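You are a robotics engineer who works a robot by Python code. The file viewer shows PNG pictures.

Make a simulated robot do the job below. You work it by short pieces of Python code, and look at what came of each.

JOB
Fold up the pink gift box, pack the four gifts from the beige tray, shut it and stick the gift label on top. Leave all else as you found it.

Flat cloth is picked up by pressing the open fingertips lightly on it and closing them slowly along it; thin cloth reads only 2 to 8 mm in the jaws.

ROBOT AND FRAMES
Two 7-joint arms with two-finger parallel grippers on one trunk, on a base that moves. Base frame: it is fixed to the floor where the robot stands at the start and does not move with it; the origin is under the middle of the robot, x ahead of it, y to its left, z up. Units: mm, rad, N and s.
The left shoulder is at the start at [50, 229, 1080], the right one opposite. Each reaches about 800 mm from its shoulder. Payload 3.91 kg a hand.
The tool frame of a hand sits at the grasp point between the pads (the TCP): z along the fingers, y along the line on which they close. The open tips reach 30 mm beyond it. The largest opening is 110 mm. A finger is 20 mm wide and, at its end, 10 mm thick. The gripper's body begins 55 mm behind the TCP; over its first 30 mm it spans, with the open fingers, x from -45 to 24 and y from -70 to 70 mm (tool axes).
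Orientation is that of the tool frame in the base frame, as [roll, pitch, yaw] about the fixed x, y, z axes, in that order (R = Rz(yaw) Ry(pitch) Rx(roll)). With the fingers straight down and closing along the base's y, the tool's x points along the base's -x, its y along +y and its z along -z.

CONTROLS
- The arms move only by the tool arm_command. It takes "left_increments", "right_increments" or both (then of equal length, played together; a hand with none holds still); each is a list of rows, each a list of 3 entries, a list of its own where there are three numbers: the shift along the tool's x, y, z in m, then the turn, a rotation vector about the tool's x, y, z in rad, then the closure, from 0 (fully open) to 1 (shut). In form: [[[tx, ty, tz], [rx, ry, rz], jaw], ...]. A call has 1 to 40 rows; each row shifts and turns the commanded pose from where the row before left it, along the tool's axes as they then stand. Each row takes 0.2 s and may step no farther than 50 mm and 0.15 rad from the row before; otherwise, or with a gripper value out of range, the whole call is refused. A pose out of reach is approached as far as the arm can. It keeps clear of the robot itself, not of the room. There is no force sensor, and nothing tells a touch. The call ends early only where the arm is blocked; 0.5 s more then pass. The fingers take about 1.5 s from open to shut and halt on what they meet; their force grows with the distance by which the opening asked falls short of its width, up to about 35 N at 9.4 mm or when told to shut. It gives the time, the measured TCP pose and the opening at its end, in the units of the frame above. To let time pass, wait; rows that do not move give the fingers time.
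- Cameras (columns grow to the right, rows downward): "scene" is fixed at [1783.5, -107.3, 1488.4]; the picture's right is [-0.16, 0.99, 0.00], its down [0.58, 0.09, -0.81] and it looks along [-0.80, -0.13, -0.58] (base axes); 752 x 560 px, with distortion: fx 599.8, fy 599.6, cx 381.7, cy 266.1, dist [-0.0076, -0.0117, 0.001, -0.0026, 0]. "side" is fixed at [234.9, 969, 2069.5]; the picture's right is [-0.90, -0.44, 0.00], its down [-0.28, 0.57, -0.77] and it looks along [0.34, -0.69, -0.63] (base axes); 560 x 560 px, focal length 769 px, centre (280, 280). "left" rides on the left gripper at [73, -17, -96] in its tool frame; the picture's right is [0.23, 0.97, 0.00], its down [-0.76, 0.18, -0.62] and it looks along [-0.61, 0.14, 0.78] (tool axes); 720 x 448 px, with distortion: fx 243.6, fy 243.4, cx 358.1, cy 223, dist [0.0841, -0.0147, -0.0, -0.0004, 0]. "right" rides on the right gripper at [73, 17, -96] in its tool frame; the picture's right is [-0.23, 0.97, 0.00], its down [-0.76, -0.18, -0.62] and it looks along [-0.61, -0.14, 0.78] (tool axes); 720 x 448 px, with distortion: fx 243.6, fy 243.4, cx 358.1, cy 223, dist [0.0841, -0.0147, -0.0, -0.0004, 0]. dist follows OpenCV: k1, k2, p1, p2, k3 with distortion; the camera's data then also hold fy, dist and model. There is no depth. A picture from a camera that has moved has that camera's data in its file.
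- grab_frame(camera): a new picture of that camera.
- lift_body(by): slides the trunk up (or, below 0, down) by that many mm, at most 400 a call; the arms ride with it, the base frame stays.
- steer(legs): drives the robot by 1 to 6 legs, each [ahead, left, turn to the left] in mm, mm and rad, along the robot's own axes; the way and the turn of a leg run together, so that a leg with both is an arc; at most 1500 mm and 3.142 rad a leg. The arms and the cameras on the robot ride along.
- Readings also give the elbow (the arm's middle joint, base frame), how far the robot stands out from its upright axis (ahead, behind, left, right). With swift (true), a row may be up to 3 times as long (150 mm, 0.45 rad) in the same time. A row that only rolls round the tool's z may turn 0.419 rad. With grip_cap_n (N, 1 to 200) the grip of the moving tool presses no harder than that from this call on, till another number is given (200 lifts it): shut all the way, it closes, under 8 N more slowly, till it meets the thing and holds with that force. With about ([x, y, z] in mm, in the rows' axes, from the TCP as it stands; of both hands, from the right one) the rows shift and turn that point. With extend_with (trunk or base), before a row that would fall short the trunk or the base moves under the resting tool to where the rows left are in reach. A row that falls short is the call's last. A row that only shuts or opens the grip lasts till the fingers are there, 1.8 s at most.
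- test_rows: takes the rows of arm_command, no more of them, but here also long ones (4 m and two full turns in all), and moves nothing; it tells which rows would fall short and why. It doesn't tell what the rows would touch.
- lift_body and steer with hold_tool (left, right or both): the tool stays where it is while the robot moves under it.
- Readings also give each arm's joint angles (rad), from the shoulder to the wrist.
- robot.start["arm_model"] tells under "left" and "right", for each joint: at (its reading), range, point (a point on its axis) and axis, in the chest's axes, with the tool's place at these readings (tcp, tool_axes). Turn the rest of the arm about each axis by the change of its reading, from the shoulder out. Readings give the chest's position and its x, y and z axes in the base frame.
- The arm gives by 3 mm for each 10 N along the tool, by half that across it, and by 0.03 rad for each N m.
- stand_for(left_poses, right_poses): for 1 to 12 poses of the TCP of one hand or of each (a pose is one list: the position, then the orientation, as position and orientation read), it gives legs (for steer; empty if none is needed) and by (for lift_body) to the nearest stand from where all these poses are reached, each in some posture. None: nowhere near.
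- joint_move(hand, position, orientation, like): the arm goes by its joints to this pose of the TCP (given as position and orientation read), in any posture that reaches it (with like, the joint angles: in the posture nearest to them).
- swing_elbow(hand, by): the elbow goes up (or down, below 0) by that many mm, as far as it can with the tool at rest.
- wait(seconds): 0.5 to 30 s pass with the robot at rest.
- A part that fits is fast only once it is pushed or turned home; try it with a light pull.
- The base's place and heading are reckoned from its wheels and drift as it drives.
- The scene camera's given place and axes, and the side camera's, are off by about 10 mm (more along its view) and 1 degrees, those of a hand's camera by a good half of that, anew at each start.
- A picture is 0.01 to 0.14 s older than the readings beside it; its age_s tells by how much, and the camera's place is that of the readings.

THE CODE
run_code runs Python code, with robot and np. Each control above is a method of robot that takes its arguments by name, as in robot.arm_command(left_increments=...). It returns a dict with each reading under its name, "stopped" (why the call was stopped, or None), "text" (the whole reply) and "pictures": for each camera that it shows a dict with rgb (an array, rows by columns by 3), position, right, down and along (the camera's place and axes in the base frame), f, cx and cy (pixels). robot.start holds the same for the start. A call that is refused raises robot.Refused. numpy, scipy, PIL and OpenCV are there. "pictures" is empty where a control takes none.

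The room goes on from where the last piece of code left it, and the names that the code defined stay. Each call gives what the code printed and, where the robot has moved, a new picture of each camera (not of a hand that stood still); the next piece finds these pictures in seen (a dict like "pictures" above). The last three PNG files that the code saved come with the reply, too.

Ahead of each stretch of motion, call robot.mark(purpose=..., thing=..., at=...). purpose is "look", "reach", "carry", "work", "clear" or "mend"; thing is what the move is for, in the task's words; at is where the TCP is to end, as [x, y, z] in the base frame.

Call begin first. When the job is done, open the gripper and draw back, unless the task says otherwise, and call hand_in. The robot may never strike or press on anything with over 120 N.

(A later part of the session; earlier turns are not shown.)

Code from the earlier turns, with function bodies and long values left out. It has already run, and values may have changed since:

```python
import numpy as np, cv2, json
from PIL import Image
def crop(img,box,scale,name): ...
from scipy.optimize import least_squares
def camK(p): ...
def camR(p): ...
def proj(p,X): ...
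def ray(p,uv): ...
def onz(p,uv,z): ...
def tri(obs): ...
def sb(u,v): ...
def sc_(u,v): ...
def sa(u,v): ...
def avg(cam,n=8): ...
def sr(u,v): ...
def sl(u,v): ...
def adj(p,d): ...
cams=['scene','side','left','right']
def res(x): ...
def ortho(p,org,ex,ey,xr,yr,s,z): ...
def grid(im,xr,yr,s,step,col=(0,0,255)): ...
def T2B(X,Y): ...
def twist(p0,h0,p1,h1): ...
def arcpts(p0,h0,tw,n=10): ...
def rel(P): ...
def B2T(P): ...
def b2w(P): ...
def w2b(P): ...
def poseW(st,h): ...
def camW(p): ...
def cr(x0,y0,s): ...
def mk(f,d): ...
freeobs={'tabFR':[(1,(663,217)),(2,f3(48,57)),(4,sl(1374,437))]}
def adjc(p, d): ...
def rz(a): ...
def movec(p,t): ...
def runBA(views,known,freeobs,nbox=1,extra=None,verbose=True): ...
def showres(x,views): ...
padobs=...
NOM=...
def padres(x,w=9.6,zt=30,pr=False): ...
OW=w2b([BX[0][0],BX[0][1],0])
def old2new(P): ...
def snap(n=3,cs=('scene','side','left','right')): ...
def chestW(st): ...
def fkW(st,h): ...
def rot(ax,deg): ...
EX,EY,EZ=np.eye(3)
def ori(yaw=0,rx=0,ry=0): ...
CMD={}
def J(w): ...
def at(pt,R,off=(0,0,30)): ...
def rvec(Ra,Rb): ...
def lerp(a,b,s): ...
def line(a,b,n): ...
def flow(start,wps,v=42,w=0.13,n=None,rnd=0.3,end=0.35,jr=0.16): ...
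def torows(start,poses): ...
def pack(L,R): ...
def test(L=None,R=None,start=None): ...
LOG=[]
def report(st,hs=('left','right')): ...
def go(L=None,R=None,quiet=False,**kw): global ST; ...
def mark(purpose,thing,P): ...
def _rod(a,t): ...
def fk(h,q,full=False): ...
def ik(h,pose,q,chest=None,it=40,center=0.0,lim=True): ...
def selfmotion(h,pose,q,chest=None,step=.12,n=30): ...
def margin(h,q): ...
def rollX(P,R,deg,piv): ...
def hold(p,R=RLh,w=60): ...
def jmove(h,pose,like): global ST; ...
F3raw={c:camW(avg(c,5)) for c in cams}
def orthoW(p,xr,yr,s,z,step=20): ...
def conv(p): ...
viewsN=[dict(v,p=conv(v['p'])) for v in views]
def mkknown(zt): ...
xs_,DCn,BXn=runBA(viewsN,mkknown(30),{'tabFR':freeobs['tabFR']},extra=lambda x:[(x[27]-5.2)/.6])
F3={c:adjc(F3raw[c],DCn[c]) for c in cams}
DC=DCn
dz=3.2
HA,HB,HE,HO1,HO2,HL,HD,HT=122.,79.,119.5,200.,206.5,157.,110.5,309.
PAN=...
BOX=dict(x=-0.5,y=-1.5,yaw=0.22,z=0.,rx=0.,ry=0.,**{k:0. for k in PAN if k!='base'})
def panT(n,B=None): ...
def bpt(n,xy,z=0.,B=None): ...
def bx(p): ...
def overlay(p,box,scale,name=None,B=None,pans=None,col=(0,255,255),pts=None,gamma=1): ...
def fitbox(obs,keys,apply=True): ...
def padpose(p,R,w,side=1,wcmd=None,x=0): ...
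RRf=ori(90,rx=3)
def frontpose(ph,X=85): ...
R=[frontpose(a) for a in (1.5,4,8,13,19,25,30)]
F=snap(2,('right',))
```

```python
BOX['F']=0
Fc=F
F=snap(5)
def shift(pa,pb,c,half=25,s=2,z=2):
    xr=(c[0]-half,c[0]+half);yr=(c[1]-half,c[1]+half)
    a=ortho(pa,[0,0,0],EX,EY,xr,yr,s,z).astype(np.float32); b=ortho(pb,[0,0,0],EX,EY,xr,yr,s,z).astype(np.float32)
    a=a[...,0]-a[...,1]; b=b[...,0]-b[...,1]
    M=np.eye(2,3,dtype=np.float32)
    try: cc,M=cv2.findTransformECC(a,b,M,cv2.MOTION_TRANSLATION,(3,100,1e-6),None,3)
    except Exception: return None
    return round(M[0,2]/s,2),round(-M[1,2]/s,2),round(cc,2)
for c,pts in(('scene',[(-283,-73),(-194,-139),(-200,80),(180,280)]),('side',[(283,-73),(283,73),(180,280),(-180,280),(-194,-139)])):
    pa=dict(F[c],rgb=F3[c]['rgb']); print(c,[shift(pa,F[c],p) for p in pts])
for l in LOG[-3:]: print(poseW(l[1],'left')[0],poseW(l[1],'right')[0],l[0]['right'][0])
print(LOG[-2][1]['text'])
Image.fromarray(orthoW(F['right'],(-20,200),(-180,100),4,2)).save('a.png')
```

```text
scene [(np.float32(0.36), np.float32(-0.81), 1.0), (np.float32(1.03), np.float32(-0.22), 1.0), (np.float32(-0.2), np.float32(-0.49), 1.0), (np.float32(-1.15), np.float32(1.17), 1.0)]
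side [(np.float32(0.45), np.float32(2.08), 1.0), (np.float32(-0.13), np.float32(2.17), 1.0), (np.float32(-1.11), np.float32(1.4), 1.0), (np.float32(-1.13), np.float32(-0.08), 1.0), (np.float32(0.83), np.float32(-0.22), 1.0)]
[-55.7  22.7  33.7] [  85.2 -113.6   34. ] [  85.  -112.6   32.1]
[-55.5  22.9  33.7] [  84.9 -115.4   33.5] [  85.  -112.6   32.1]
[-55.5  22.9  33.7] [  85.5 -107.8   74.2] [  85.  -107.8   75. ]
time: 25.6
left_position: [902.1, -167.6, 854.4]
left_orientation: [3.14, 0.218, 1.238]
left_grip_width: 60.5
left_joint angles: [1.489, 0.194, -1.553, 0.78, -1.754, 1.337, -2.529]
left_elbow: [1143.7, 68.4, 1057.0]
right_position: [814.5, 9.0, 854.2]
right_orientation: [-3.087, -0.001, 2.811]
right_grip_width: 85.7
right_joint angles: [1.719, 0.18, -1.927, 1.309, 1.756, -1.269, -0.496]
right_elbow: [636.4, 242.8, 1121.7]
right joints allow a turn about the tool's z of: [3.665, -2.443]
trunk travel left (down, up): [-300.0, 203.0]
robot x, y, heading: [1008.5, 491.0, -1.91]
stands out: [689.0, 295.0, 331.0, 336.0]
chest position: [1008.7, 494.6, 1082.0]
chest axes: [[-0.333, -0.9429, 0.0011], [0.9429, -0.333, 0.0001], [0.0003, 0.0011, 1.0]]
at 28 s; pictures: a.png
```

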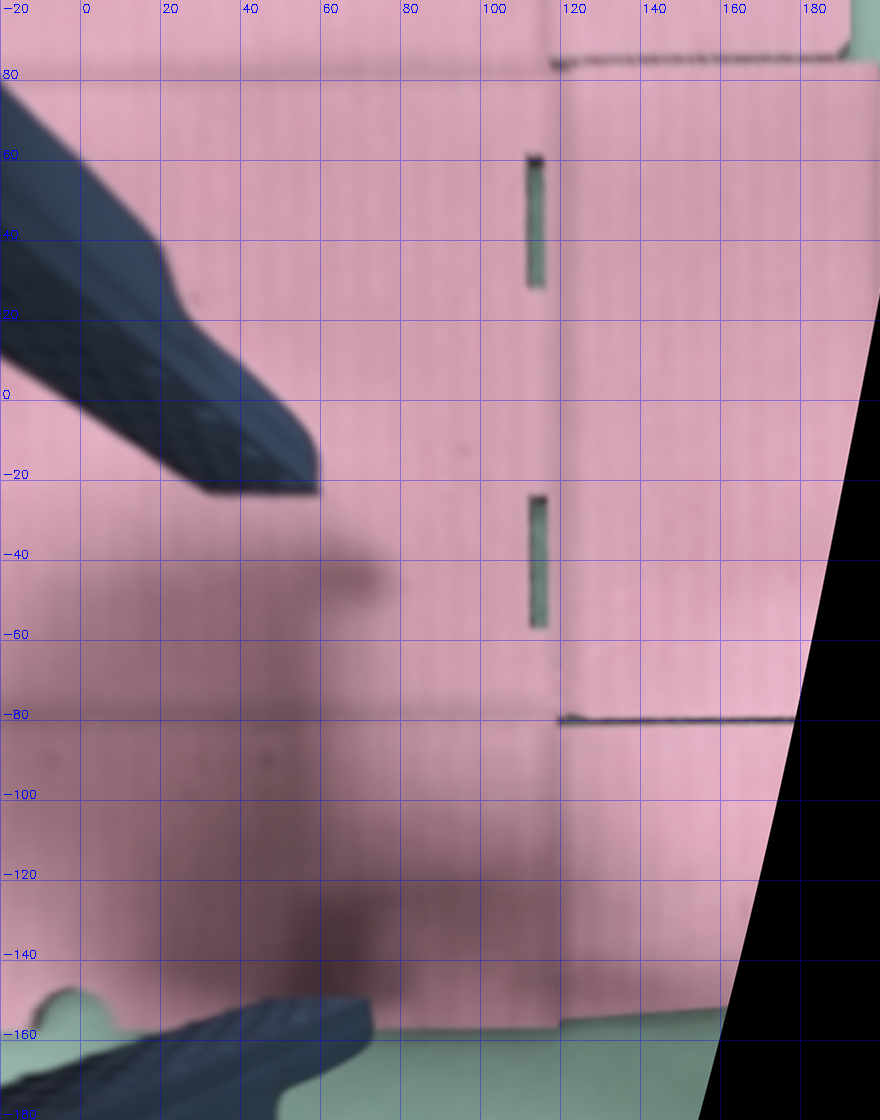

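```python
BOX.update(x=-0.3,y=-1.2,yaw=0.5)
ye=bpt('F',(68,-156.6))[1]; print(ye)
R1=ori(90,rx=1.5)
R=flow(CMD['right'],[padpose((70,ye-6,18),R1,106),padpose((68,ye-5,4),R1,106)],end=.4)
R+=line(R[-1],padpose((68,ye-3,-0.6),R1,106),2)
R+=line(R[-1],padpose((68,ye+4.5,-0.6),R1,106),3)
L=line(CMD['left'],[CMD['left'][0]+[0,0,2.6],CMD['left'][1],CMD['left'][2]],3)
mark('mend','front wall of the pink gift box',R[-1][0])
go(L,R,grip_cap_n=200)
Fa=snap(3,('right','side'))
R=[padpose((68,ye+d,z),ori(90,rx=t),106) for d,z,t in((5.2,1,1.5),(6,3,2),(6.8,5.5,4),(7.6,8,7),(8.4,11,10))]
mark('work','front wall of the pink gift box',R[-1][0])
go(None,R)
Fb=snap(3,('right','side','scene'))
overlay(Fa['right'],(330,60,580,310),4,'a.png');overlay(Fb['right'],(330,60,580,310),4,'b.png')
overlay(Fb['scene'],(420,270,560,380),7,'c.png')
```

```text
-157.20063273795975
NOTE [] {"left joints allow a turn about the tool's z of": [0.349, -5.585], "right joints allow a turn about the tool's z of": [3.665, -2.443]}
left tcp [-55.4  23.   33.8] err [-0.4  1.9  3.8] fk-err [-1.4  1.   4. ] rot [0.5 0.  0.1] w 60.4 q [1.49, 0.19, -1.55, 0.78, -1.75, 1.34, -2.53] elb [-207. -279.  236.]
right tcp [  67.8 -101.3   29.3] err [-0.2 -0.8 -1.5] fk-err [-0.8 -2.5 -0.6] rot [-0.   0.1  0.1] w 106.1 q [1.68, 0.1, -1.9, 1.16, 1.78, -1.31, -0.56] elb [ 304. -281.  286.]
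t 29.8 chest [  60.2 -637.9  261.5] stopped None
NOTE [] {"right joints allow a turn about the tool's z of": [3.491, -2.443]}
right tcp [  66.8 -100.2   50.6] err [-1.2  1.6  0.9] fk-err [-0.4 -0.5 -0.3] rot [-0.2  0.1  0.1] w 105.5 q [1.77, 0.14, -1.95, 1.32, 1.7, -1.22, -0.43] elb [ 317. -285.  313.]
t 31.2 chest [  60.6 -637.2  258.5] stopped None
at 31 s; pictures: scene, right, side, a.png, b.png, c.png
```

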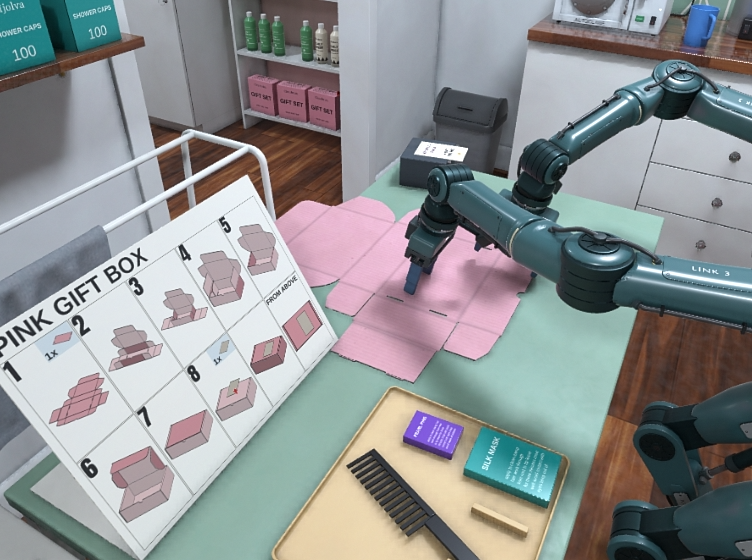

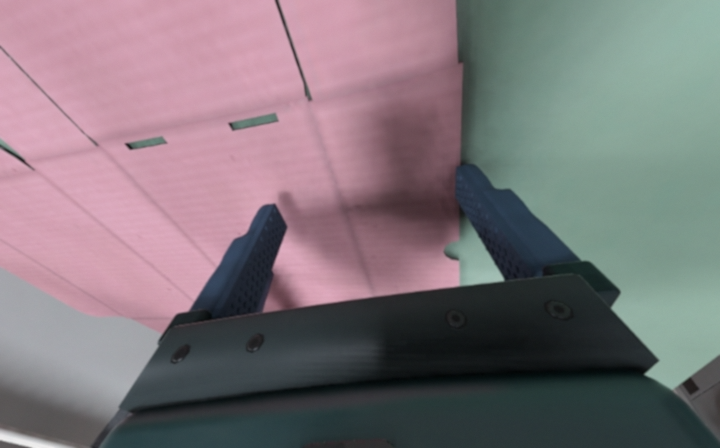

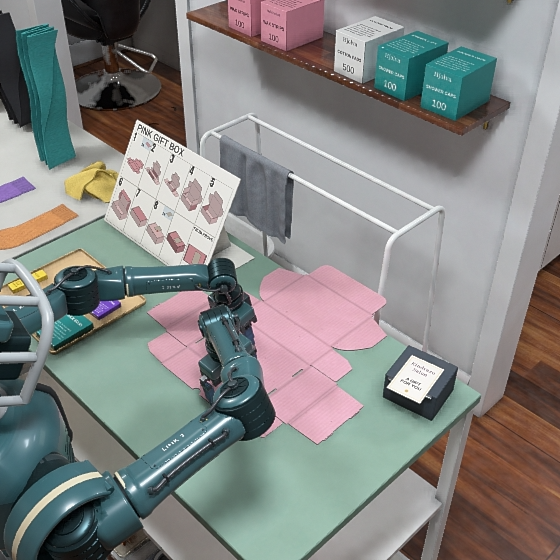

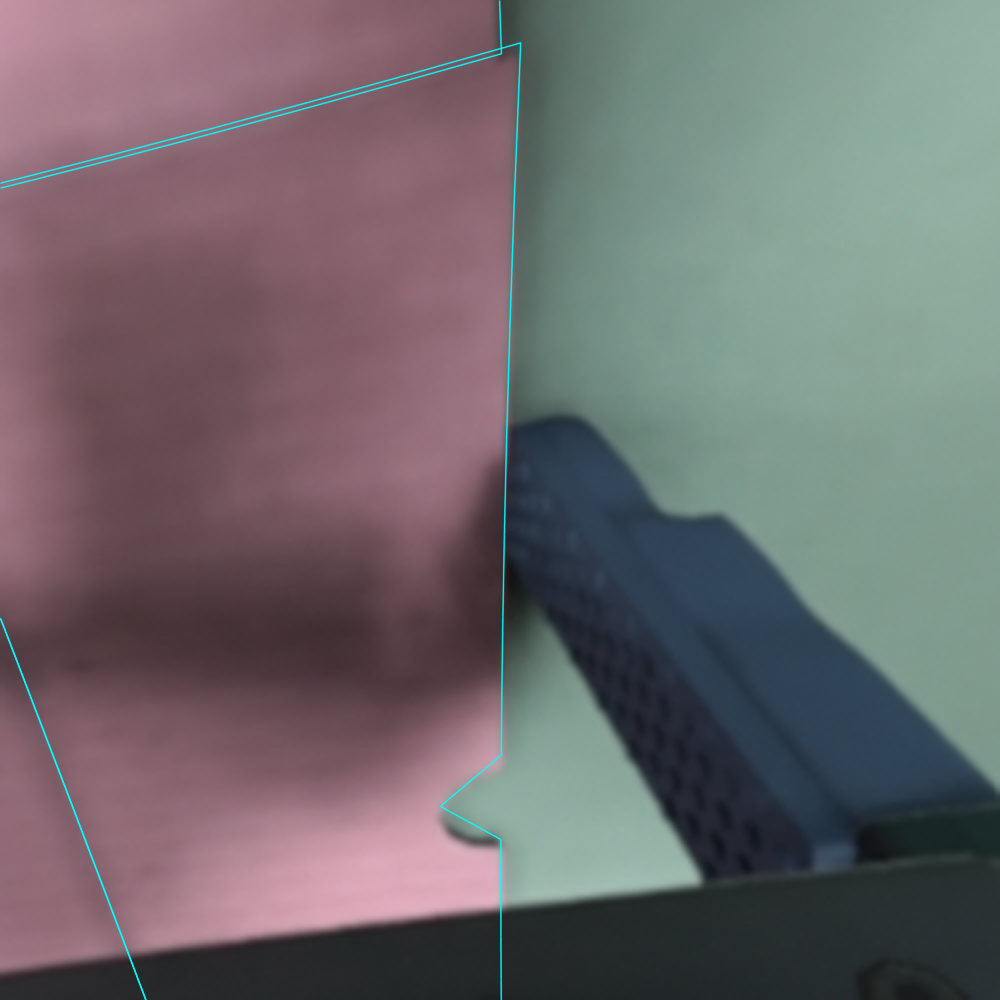

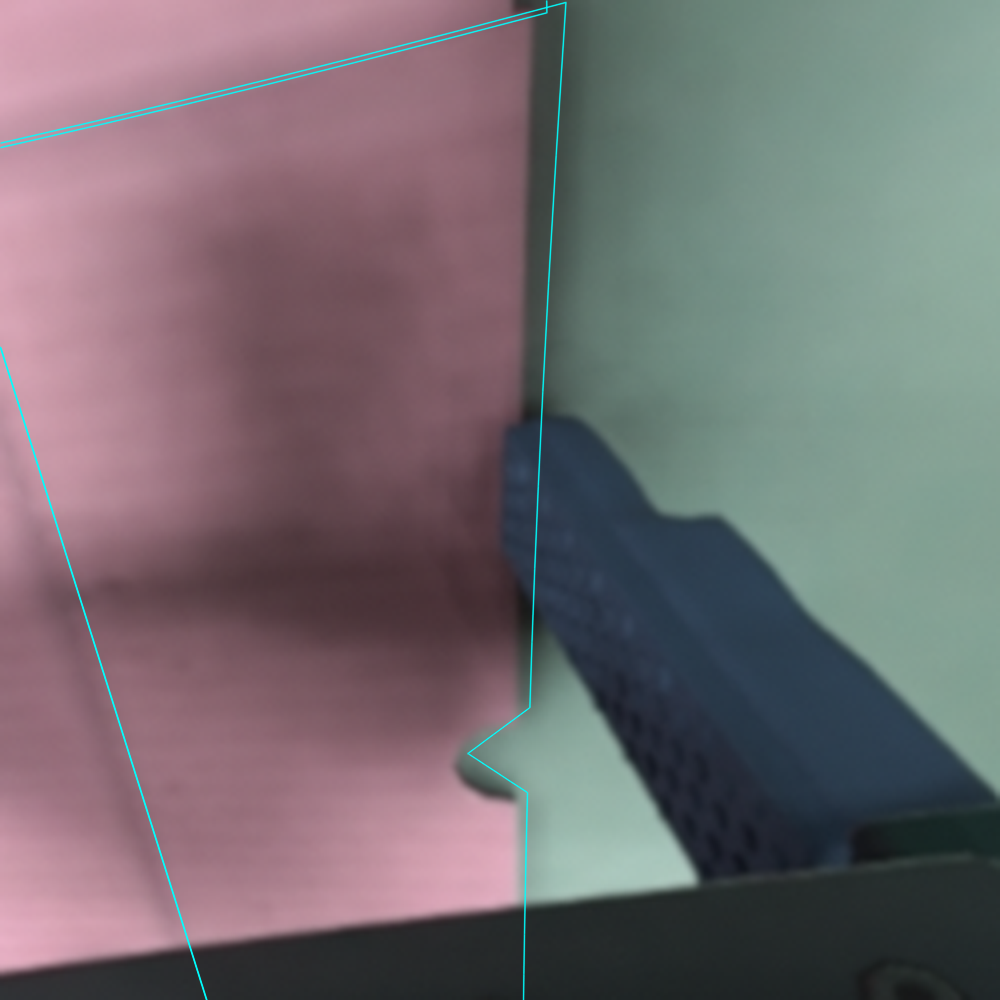

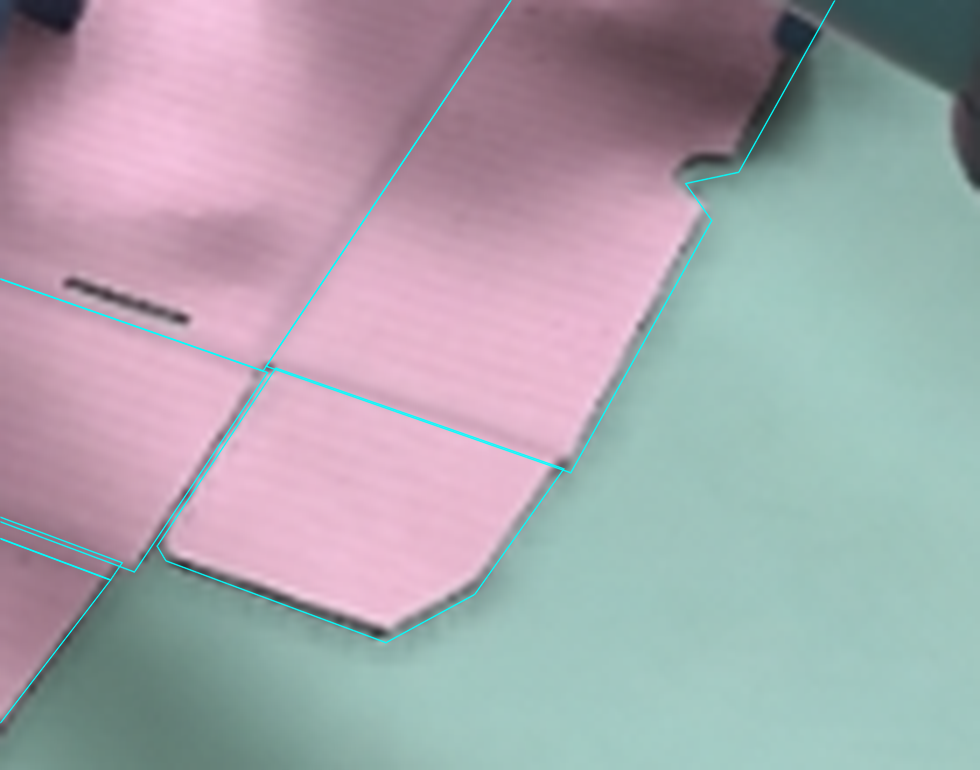

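```python
def edgefit(ps,keys,pans,rng=3.0,apply=True,iters=3,skip=None,verbose=True):
    """snap the model's free outline to pink/non-pink borders"""
    for it in range(iters):
        samples=[]
        for p in ps:
            im=cv2.GaussianBlur(p['rgb'].astype(np.float32),(0,0),.5); pk=(im[...,0]-im[...,1])/(im.sum(-1)/3+20)
            for n in pans:
                poly=np.array(PAN[n][3],float)
                for a,b in zip(poly,np.roll(poly,-1,0)):
                    l=np.linalg.norm(b-a)
                    if l<10: continue
                    for s in (np.arange(max(1,int(l/7)))+.5)/max(1,int(l/7)):
                        xy=a+(b-a)*s; X=bpt(n,xy); Xc=camR(p)@(X-p['position'])
                        if Xc[2]<10 or np.hypot(Xc[0],Xc[1])>1.7*Xc[2]: continue
                        u=proj(p,[X,bpt(n,xy+(b-a)/l)]); t=u[1]-u[0]; t/=np.linalg.norm(t); nr=np.array([-t[1],t[0]])
                        d=np.arange(-rng-1.5,rng+1.51,.25); pts=(u[0]+d[:,None]*nr).astype(np.float32)
                        if pts.min()<1 or pts[:,0].max()>im.shape[1]-2 or pts[:,1].max()>im.shape[0]-2: continue
                        v=cv2.remap(pk,pts[None,:,0],pts[None,:,1],cv2.INTER_LINEAR)[0]
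                        g=cv2.remap(im,pts[None,:,0],pts[None,:,1],cv2.INTER_LINEAR)[0]
                        hi,lo=(v[0],v[-1]) if v[0]>v[-1] else (v[-1],v[0]); out=g[-1] if v[0]>v[-1] else g[0]
                        if hi<.13 or lo>-.08 or out[2]>out[1]+2 or out.mean()<70: continue
                        k=np.where(np.diff(np.sign(v-(hi+lo)/2))!=0)[0]
                        if len(k)!=1: continue
                        k=k[0]; dd=d[k]+.25*((hi+lo)/2-v[k])/(v[k+1]-v[k])
                        samples.append((p,n,xy,nr,u[0]+dd*nr))
        def res(v):
            B=dict(BOX,**dict(zip(keys,v))); T={n:panT(n,B) for n in pans}
            return np.r_[[(proj(p,T[n][0]@[*xy,0.5]+T[n][1])[0]-uv)@nr for p,n,xy,nr,uv in samples],1e-2*(np.array(v)-[BOX[k] for k in keys])]
        s=least_squares(res,[BOX[k] for k in keys],loss='soft_l1',f_scale=.5)
        BOX.update({k:float(v) for k,v in zip(keys,s.x)})
    if verbose: print({k:round(BOX[k],2) for k in keys},len(samples),'rms',round(float(np.sqrt(np.mean(s.fun**2))),2))
edgefit([Fb['scene'],Fb['side']],['x','y','yaw'],['iL','iR','dR','dL','eBL','eBR'],rng=5)
edgefit([Fb['scene'],Fb['side']],['F'],['F','eFL'],rng=4)
overlay(Fb['right'],(100,0,580,330),3,'b.png')
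overlay(Fb['scene'],(270,185,560,395),5,'c.png')
for l in LOG[-5:]: print(poseW(l[1],'right')[0],fkW(l[1],'right')[0],l[0]['right'][0],l[1]['chest position'])
for Fx,l in((Fa,LOG[-2]),(Fb,LOG[-1])): print(Fx['right']['position']-l[0]['right'][1]@adjc(NOM['right'],DC['right'])['position'])
```

```text
{'x': -0.35, 'y': 1.18, 'yaw': 1.27} 183 rms 0.62
{'F': 0.75} 80 rms 0.53
[  85.2 -113.6   34. ] [  84.5 -114.1   32.7] [  85.  -112.6   32.1] [1008.7, 494.5, 1082.0]
[  84.9 -115.4   33.5] [  84.4 -115.3   33.7] [  85.  -112.6   32.1] [1008.7, 494.6, 1082.0]
[  85.5 -107.8   74.2] [  84.7 -108.4   75.9] [  85.  -107.8   75. ] [1008.6, 494.4, 1082.0]
[  67.8 -101.3   29.3] [  67.2 -103.    30.2] [  68.  -100.5   30.8] [1008.6, 494.7, 1082.2]
[  66.8 -100.2   50.6] [  67.6 -102.3   49.4] [  68.  -101.8   49.7] [1008.0, 494.2, 1079.2]
[  67.5 -102.5   30.2]
[  66.8 -101.4   49.4]
at 31 s; pictures: b.png, c.png
```

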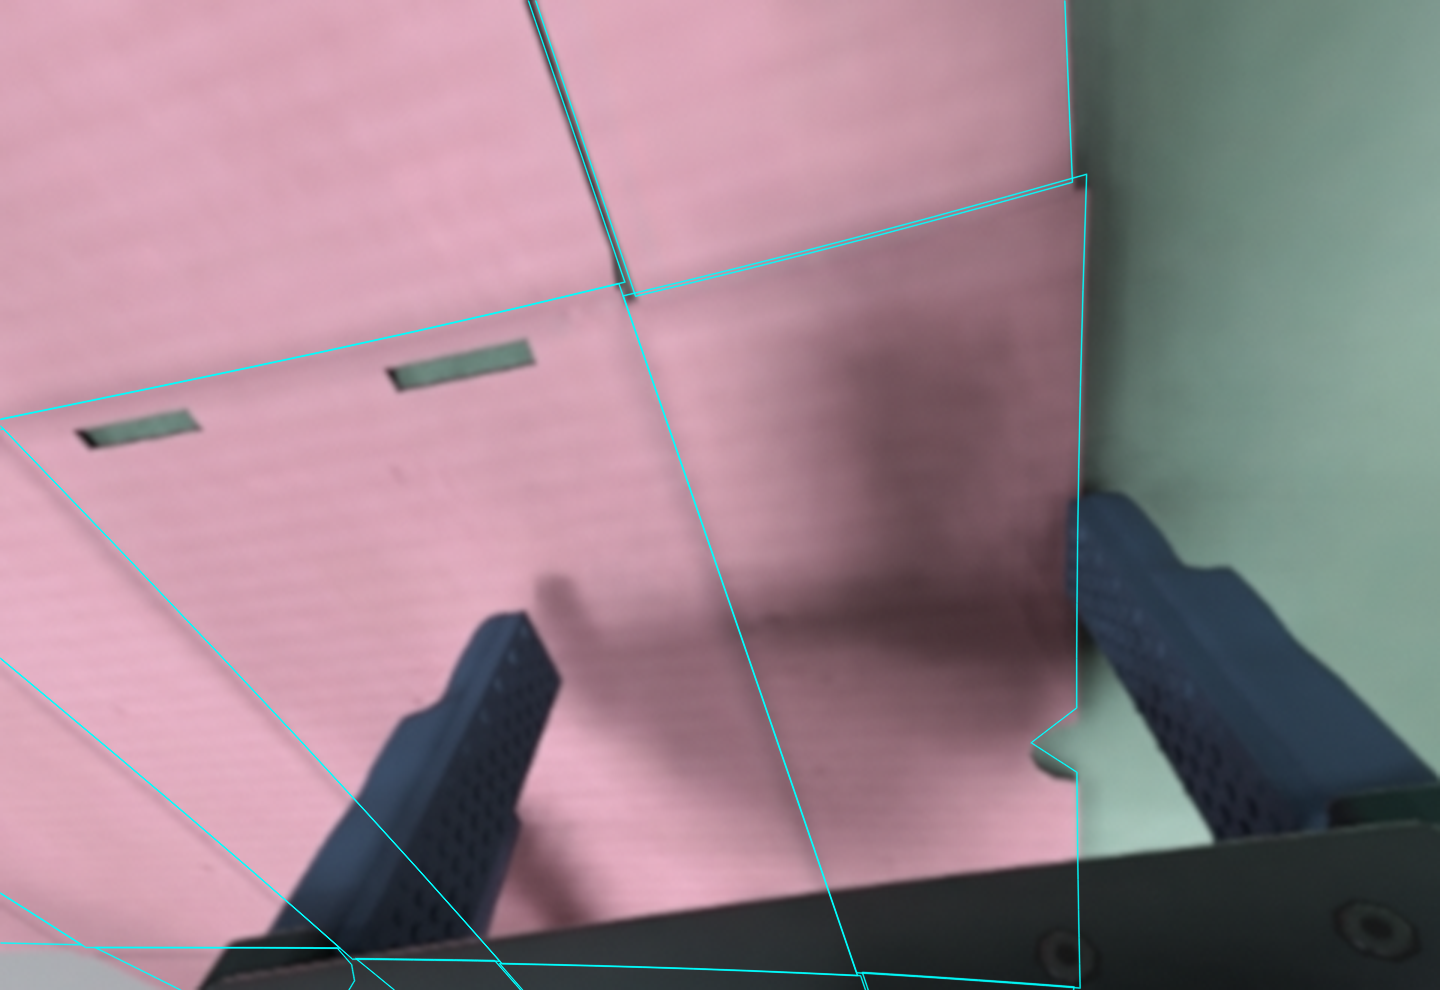

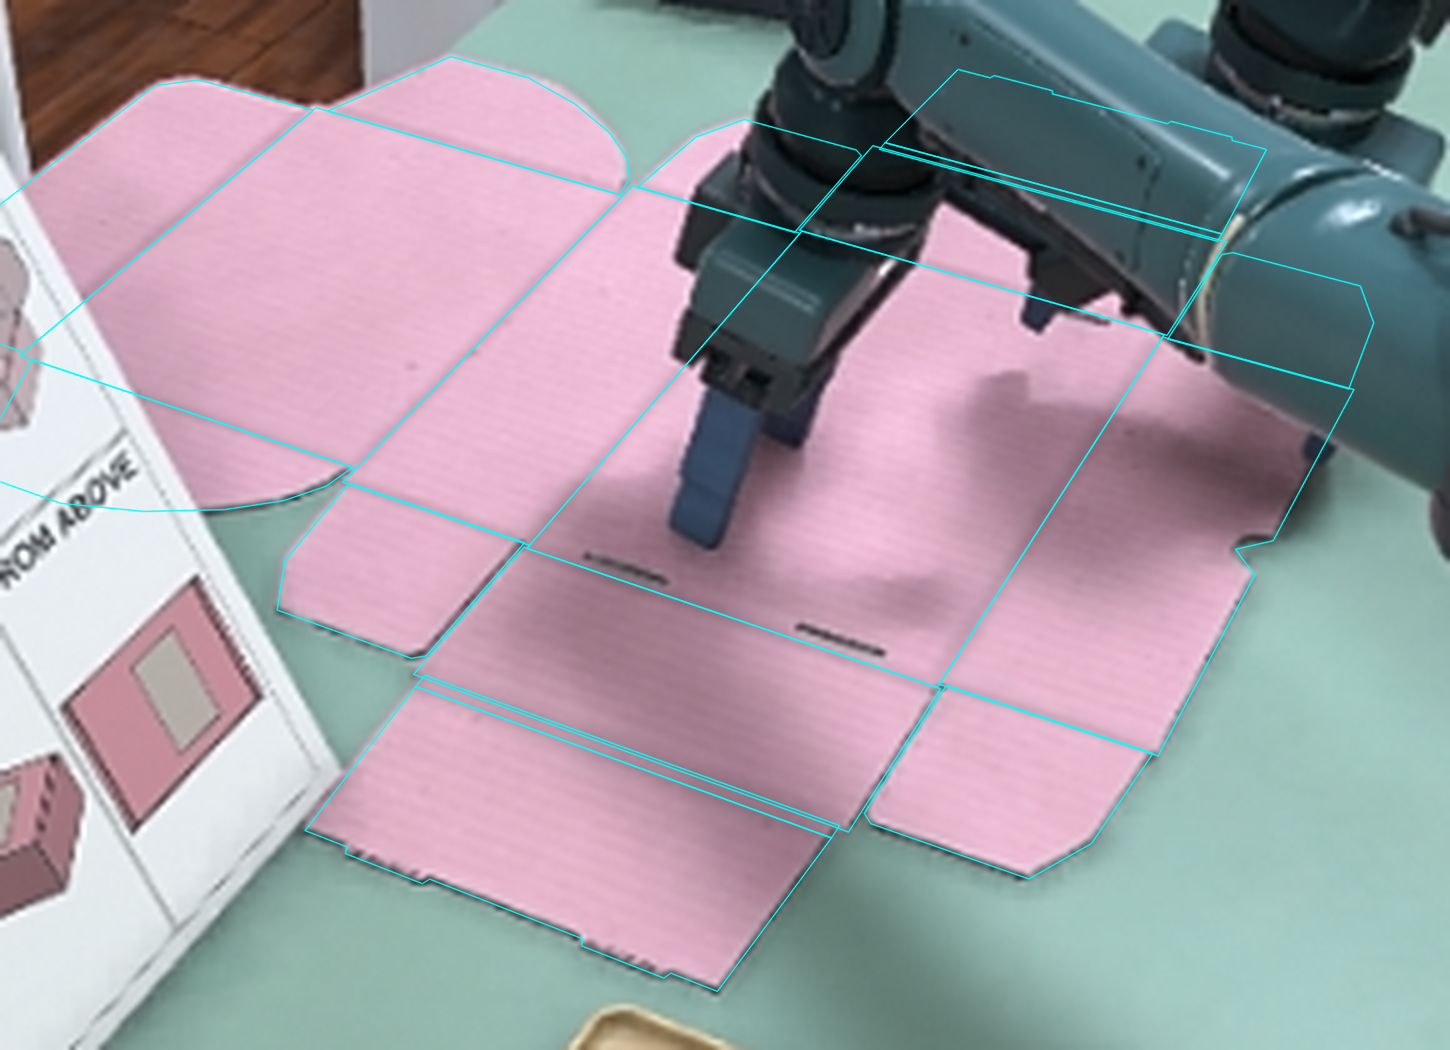

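```python
for p in [(-283,-73),(-194,-139),(-125,-156),(-60,-157),(-10,-155),(-195,85),(180,280)]:
    a=shift(F['scene'],Fb['scene'],p,18);b=shift(F['side'],Fb['side'],p,18)
    if a and b:
        X,e=tri([(F['scene'],proj(F['scene'],[p[0]+a[0],p[1]+a[1],2])[0]),(F['side'],proj(F['side'],[p[0]+b[0],p[1]+b[1],2])[0])])
        print(p,np.array(a),np.array(b),X-[p[0],p[1],2],e)
im=np.hstack([overlay(q['scene'],(430,280,545,375),6,pans=[]) for q in (F,Fb)]); Image.fromarray(im).save('a.png')
im=np.hstack([overlay(q['side'],(140,320,210,400),9,pans=[]) for q in (F,Fb)]); Image.fromarray(im).save('b.png')
```

```text
(-283, -73) [ 0.5 -0.9  1. ] [ 0.8 -0.8  1. ] [ 0.7 -0.8 -0.1] [0.0, 0.0]
(-194, -139) [2.5 1.  1. ] [0.6 0.9 1. ] [1.5 0.5 0.9] [0.2, 0.2]
(-125, -156) [2.3 1.3 1. ] [1.5 1.9 1. ] [1.9 1.4 0.5] [0.2, 0.2]
(-60, -157) [5.4 2.2 1. ] [2.3 2.6 1. ] [3.5 1.8 1.6] [0.0, 0.0]
(-10, -155) [3.9 2.7 1. ] [0.4 3.  1. ] [1.7 2.2 1.7] [0.1, 0.1]
(-195, 85) [-1.1 -0.1  1. ] [2.2 0.3 0.7] [ 0.7  1.3 -1.7] [0.2, 0.2]
(180, 280) [-4.1  3.3  1. ] [-3.6  4.2  1. ] [-3.5  3.9 -0.1] [0.3, 0.3]
at 31 s; pictures: a.png, b.png
```

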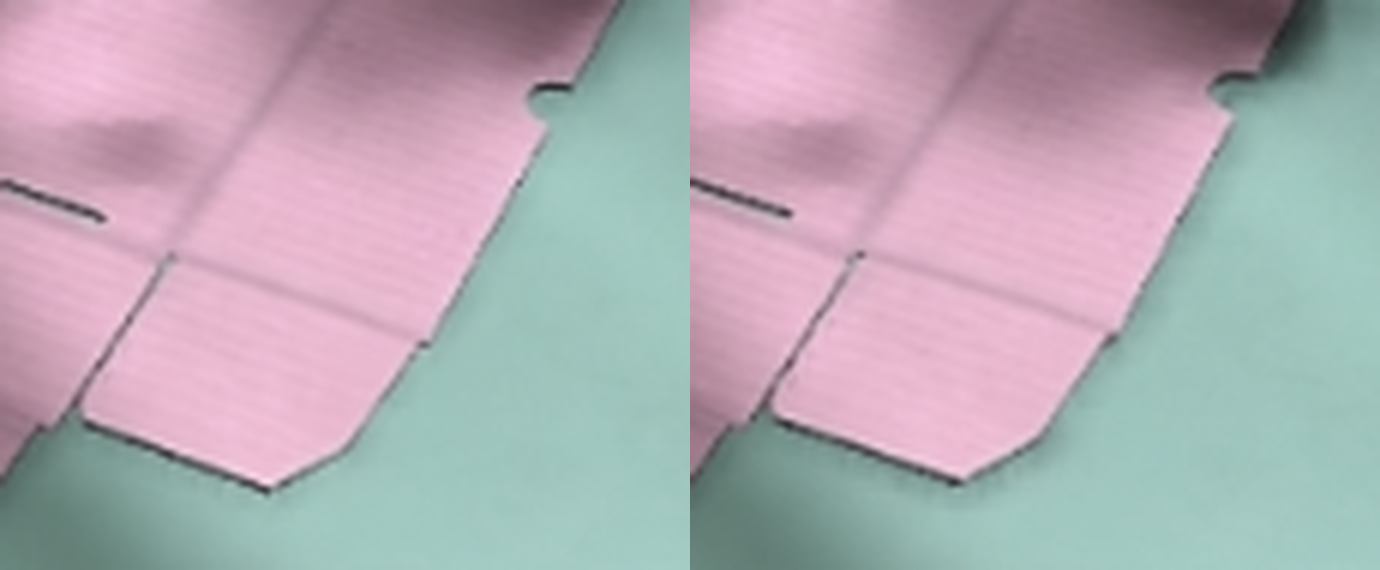

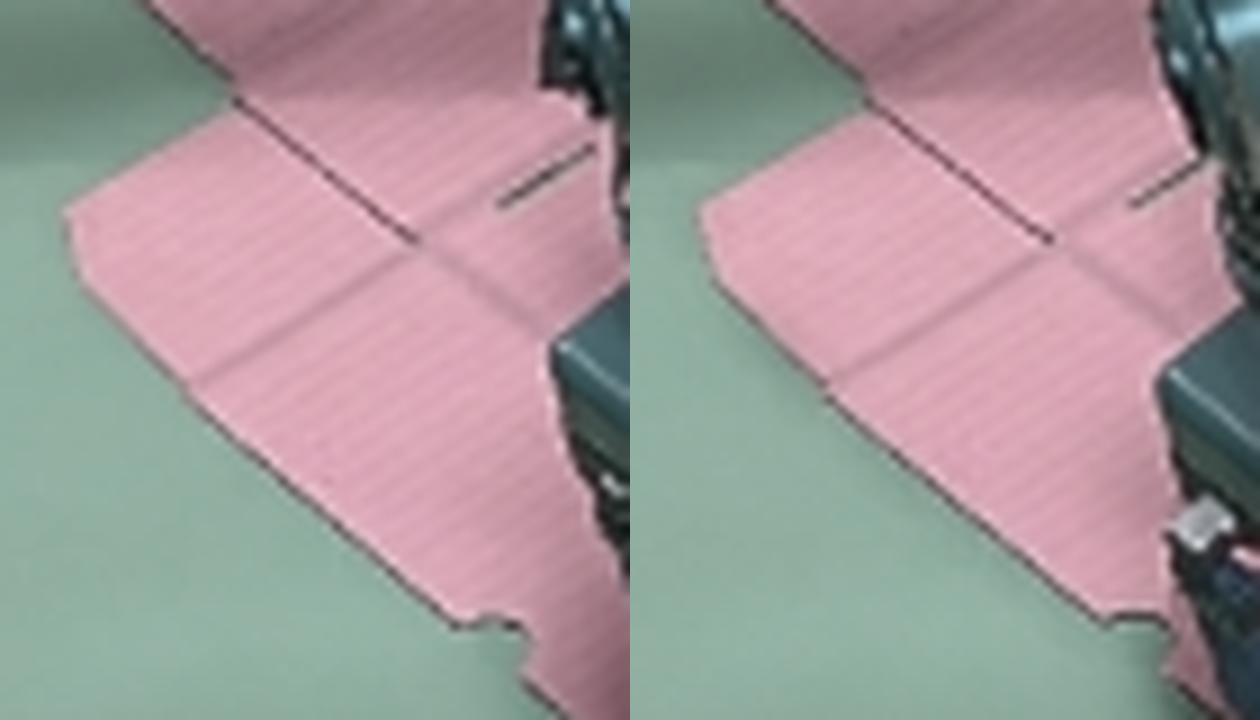

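```python
BOX['F']=1
ye=bpt('F',(68,-156.6))[1]; yh=bpt('F',(68,-79))[1]; print(ye)
R1=ori(90+1.3,rx=2.5)
R=flow(CMD['right'],[padpose((68,ye-3,9),R1,106),padpose((68,ye-3,-2.0),R1,106)],n=3,rnd=.2)
R+=line(R[-1],padpose((68,ye+5,-2.0),R1,106),2)+[padpose((68,ye+5.5,-2.0),R1,106)]
mark('mend','front wall of the pink gift box',R[-1][0])
go(None,R)
def arcF(ph,push,tilt,r=77.6,w=106):
    a=np.radians(ph); return padpose((68,yh-r*np.cos(a)+push,-2+r*np.sin(a)),ori(91.3,rx=tilt),w)
R=[arcF(6,7,2.5),arcF(16,8,5),arcF(26,9,12),arcF(35,11,20),arcF(42,14,27)]
mark('work','front wall of the pink gift box',R[-1][0])
go(None,R)
Fb=snap(2,('right','side','scene'))
```

```text
-153.8645070971474
NOTE [] {"right joints allow a turn about the tool's z of": [3.665, -2.443]}
right tcp [ 66.9 -99.7  30.7] err [ 0.1 -3.   0.4] fk-err [ 0.4 -3.3  1. ] rot [-1.  -0.1  0.1] w 106.7 q [1.69, 0.09, -1.91, 1.15, 1.79, -1.31, -0.59] elb [ 301. -279.  285.]
t 32.5 chest [  60.7 -637.7  258.5] stopped None
NOTE [] {"right joints allow a turn about the tool's z of": [4.189, -2.793]}
right tcp [ 65.3 -87.7 101.6] err [-1.5 -1.3  0.9] fk-err [-1.  -2.1  2.4] rot [ 0.1 -0.1  0. ] w 105.8 q [1.92, 0.17, -2.0, 1.51, 1.46, -1.12, -0.21] elb [ 328. -298.  360.]
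t 33.9 chest [  60.2 -638.   261.7] stopped None
at 34 s; pictures: scene, right, side
```

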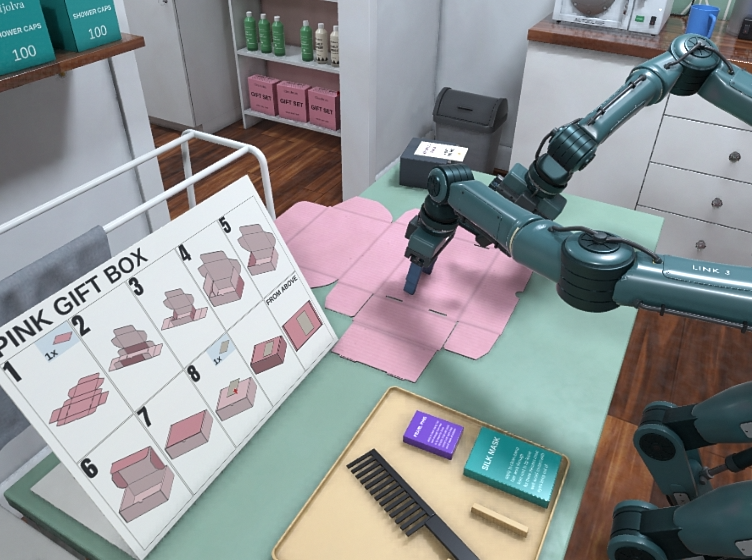

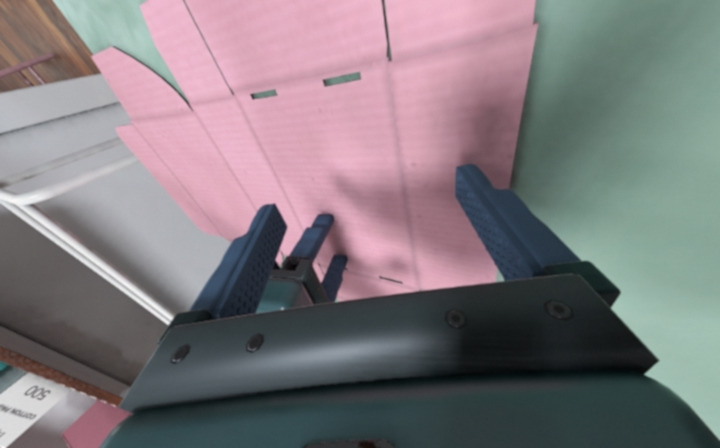

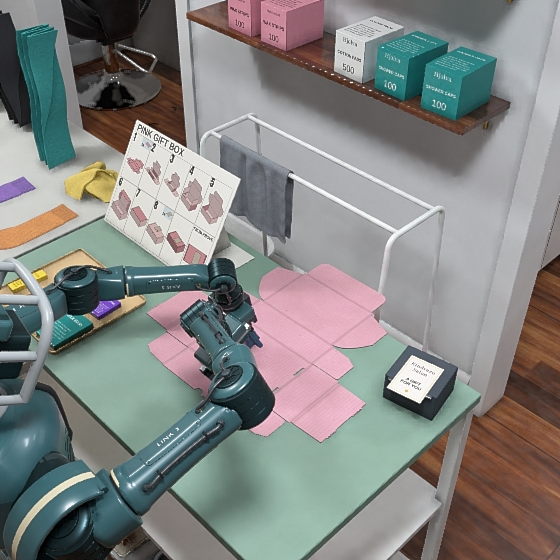

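```python
edgefit([Fb['scene'],Fb['side']],['x','y','yaw'],['iL','iR','dR','dL','eBL','eBR'],rng=5)
edgefit([Fb['scene'],Fb['side'],Fb['right']],['F'],['F','eFL','eFR'],rng=4)
overlay(Fb['right'],(60,0,580,330),2.6,'b.png')
overlay(Fb['scene'],(270,185,560,395),5,'c.png')
# table's front edge
for c,uvs in(('side',[(100,421.5),(200,519)]),('scene',[(640,300),(590,484)])):
    print(c,[onz(Fb[c],uv,0) for uv in uvs])
Image.fromarray(orthoW(Fb['side'],(-650,480),(-420,400),1.3,0,50)).save('a.png')
```

```text
{'x': -0.27, 'y': 4.48, 'yaw': 2.29} 180 rms 0.62
{'F': -0.16} 101 rms 0.26
side [array([ -69.7, -351.7,    0. ]), array([ 255.7, -348.1,    0. ])]
scene [array([ 102.3, -344.4,    0. ]), array([-326.2, -353.7,    0. ])]
at 34 s; pictures: b.png, c.png, a.png
```

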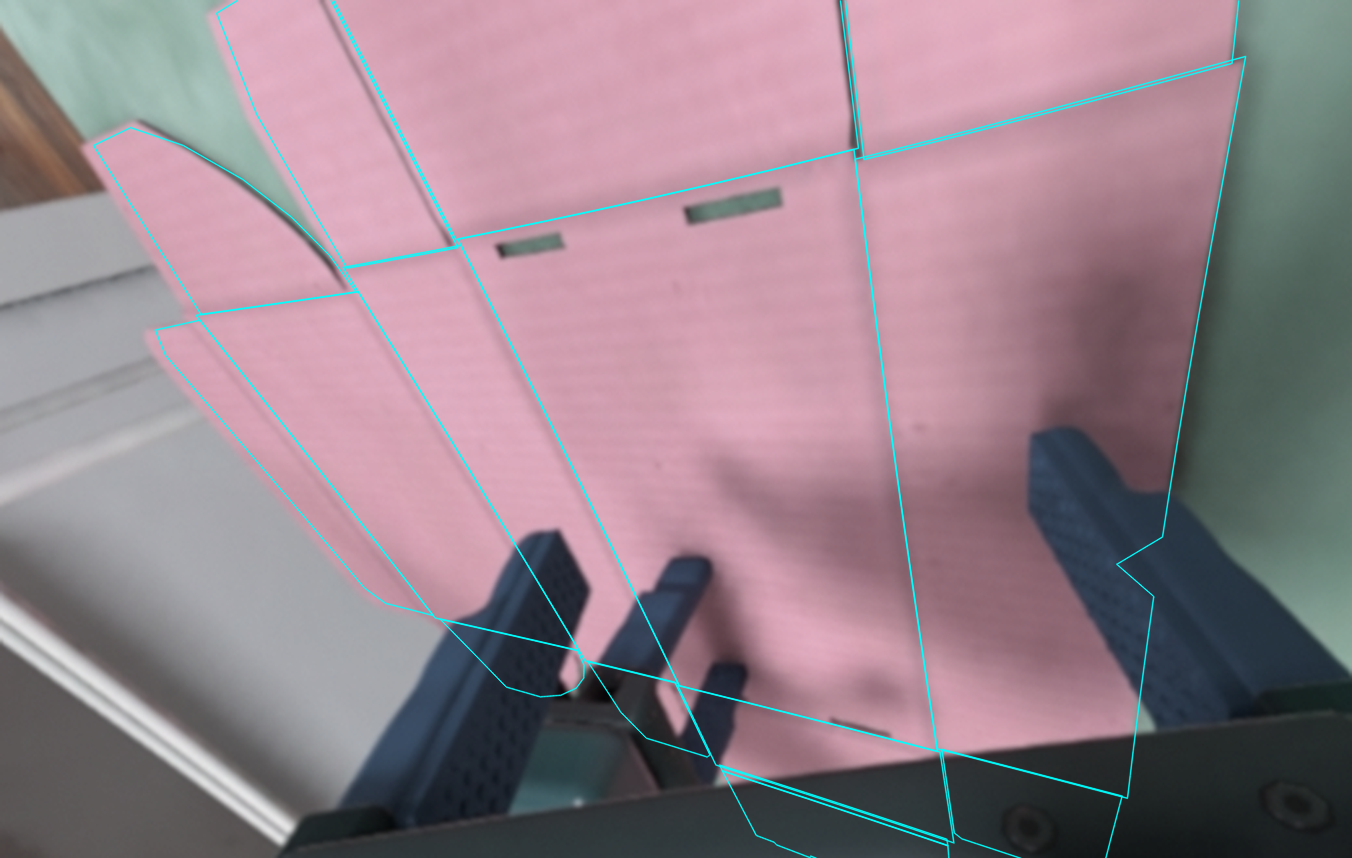

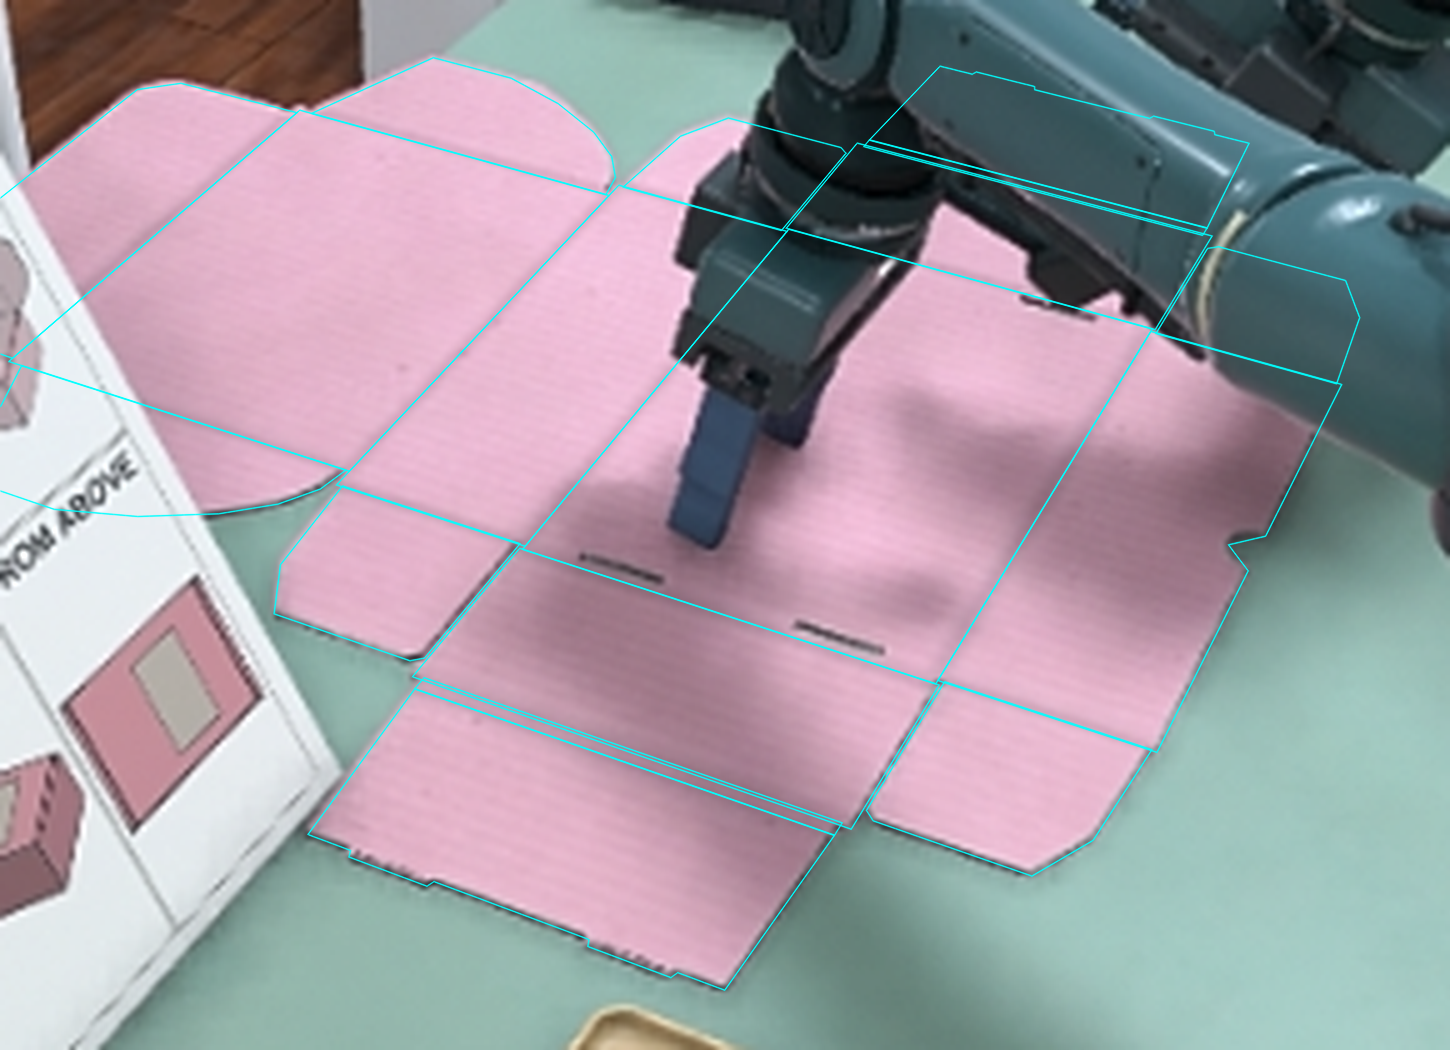

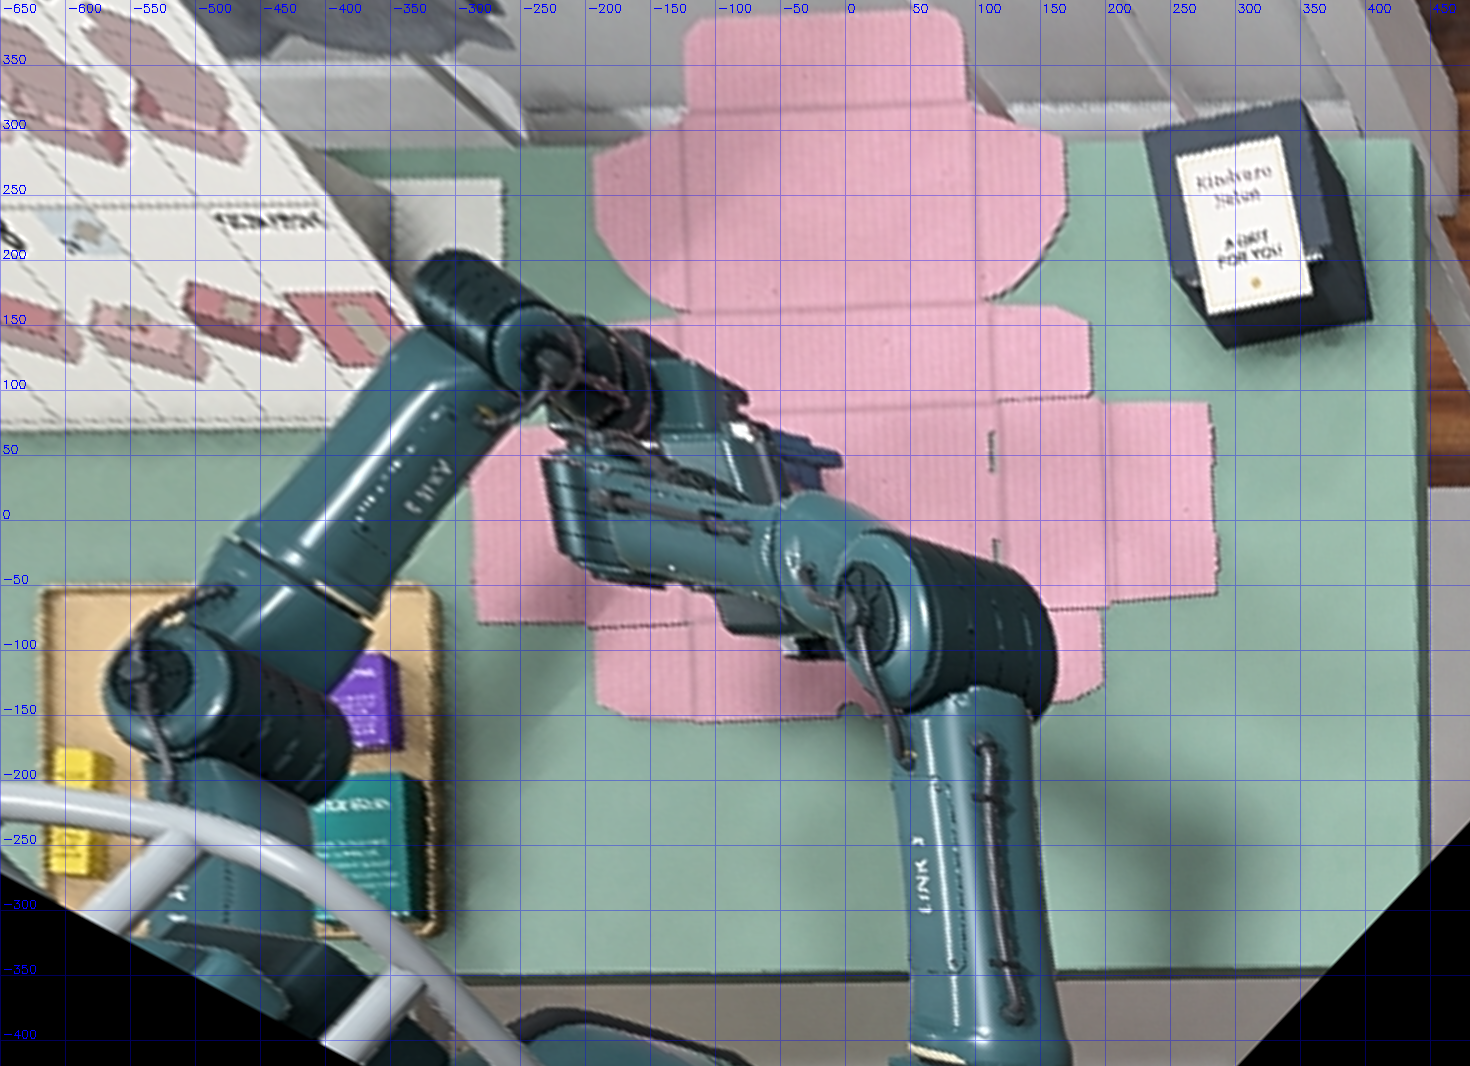

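```python
BOX['F']=0
def carried(pose,B0,B1):
    """hand pose that takes the box from pose B0 (x,y,yaw) to B1"""
    M=rot(EZ,B1[2]-B0[2]); return [np.array([B1[0],B1[1],0])+M@(pose[0]-[B0[0],B0[1],0]),M@pose[1],pose[2]]
B0=(BOX['x'],BOX['y'],BOX['yaw']); H0=[CMD['left'][0]-[0,0,.6],CMD['left'][1],CMD['left'][2]]
Lall=flow(CMD['left'],[carried(H0,B0,(25,-65,1.5)),carried(H0,B0,(130,-216,.4))],v=24)
Rpark=[at((275,-215,70),ori(90,12)),ori(90,12),J(40)]
Rall=flow(CMD['right'],[Rpark],v=45)
test(Lall,Rall)
L=flow(CMD['left'],[carried(H0,B0,(25,-65,1.5))],v=20,n=len(Rall))
mark('carry','pink gift box',Lall[-1][0])
go(L,Rall)
F=snap(1,('scene','side')); BOX.update(x=25,y=-65,yaw=1.5)
edgefit([F['scene'],F['side']],['x','y','yaw'],['iL','iR','dR','dL','eBL','eBR','F','eFL','tuck'],rng=6)
```

```text
TEST 13 rows: every row is in reach
NOTE [] {"left joints allow a turn about the tool's z of": [0.698, -5.585], "right joints allow a turn about the tool's z of": [3.316, -2.443]}
left tcp [-30.1 -46.1  32.1] err [-0.6  1.6  2.7] fk-err [-0.6  0.   5.2] rot [0.4 0.  0.1] w 60.5 q [1.49, 0.35, -1.58, 1.25, -1.8, 1.38, -2.23] elb [-255. -286.  236.]
right tcp [ 275.9 -218.5   98.6] err [ 0.9  2.8 -0.7] fk-err [1.  0.9 1.4] rot [ 0.1  0.1 -0.2] w 40.1 q [2.11, 0.92, -2.12, 2.13, 1.6, -1.23, -0.42] elb [ 525. -411.  354.]
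t 35.8 chest [  60.2 -637.9  261.3] stopped None
{'x': 13.81, 'y': -33.92, 'yaw': 3.75} 323 rms 0.81
at 36 s; pictures: scene, right, left, side
```

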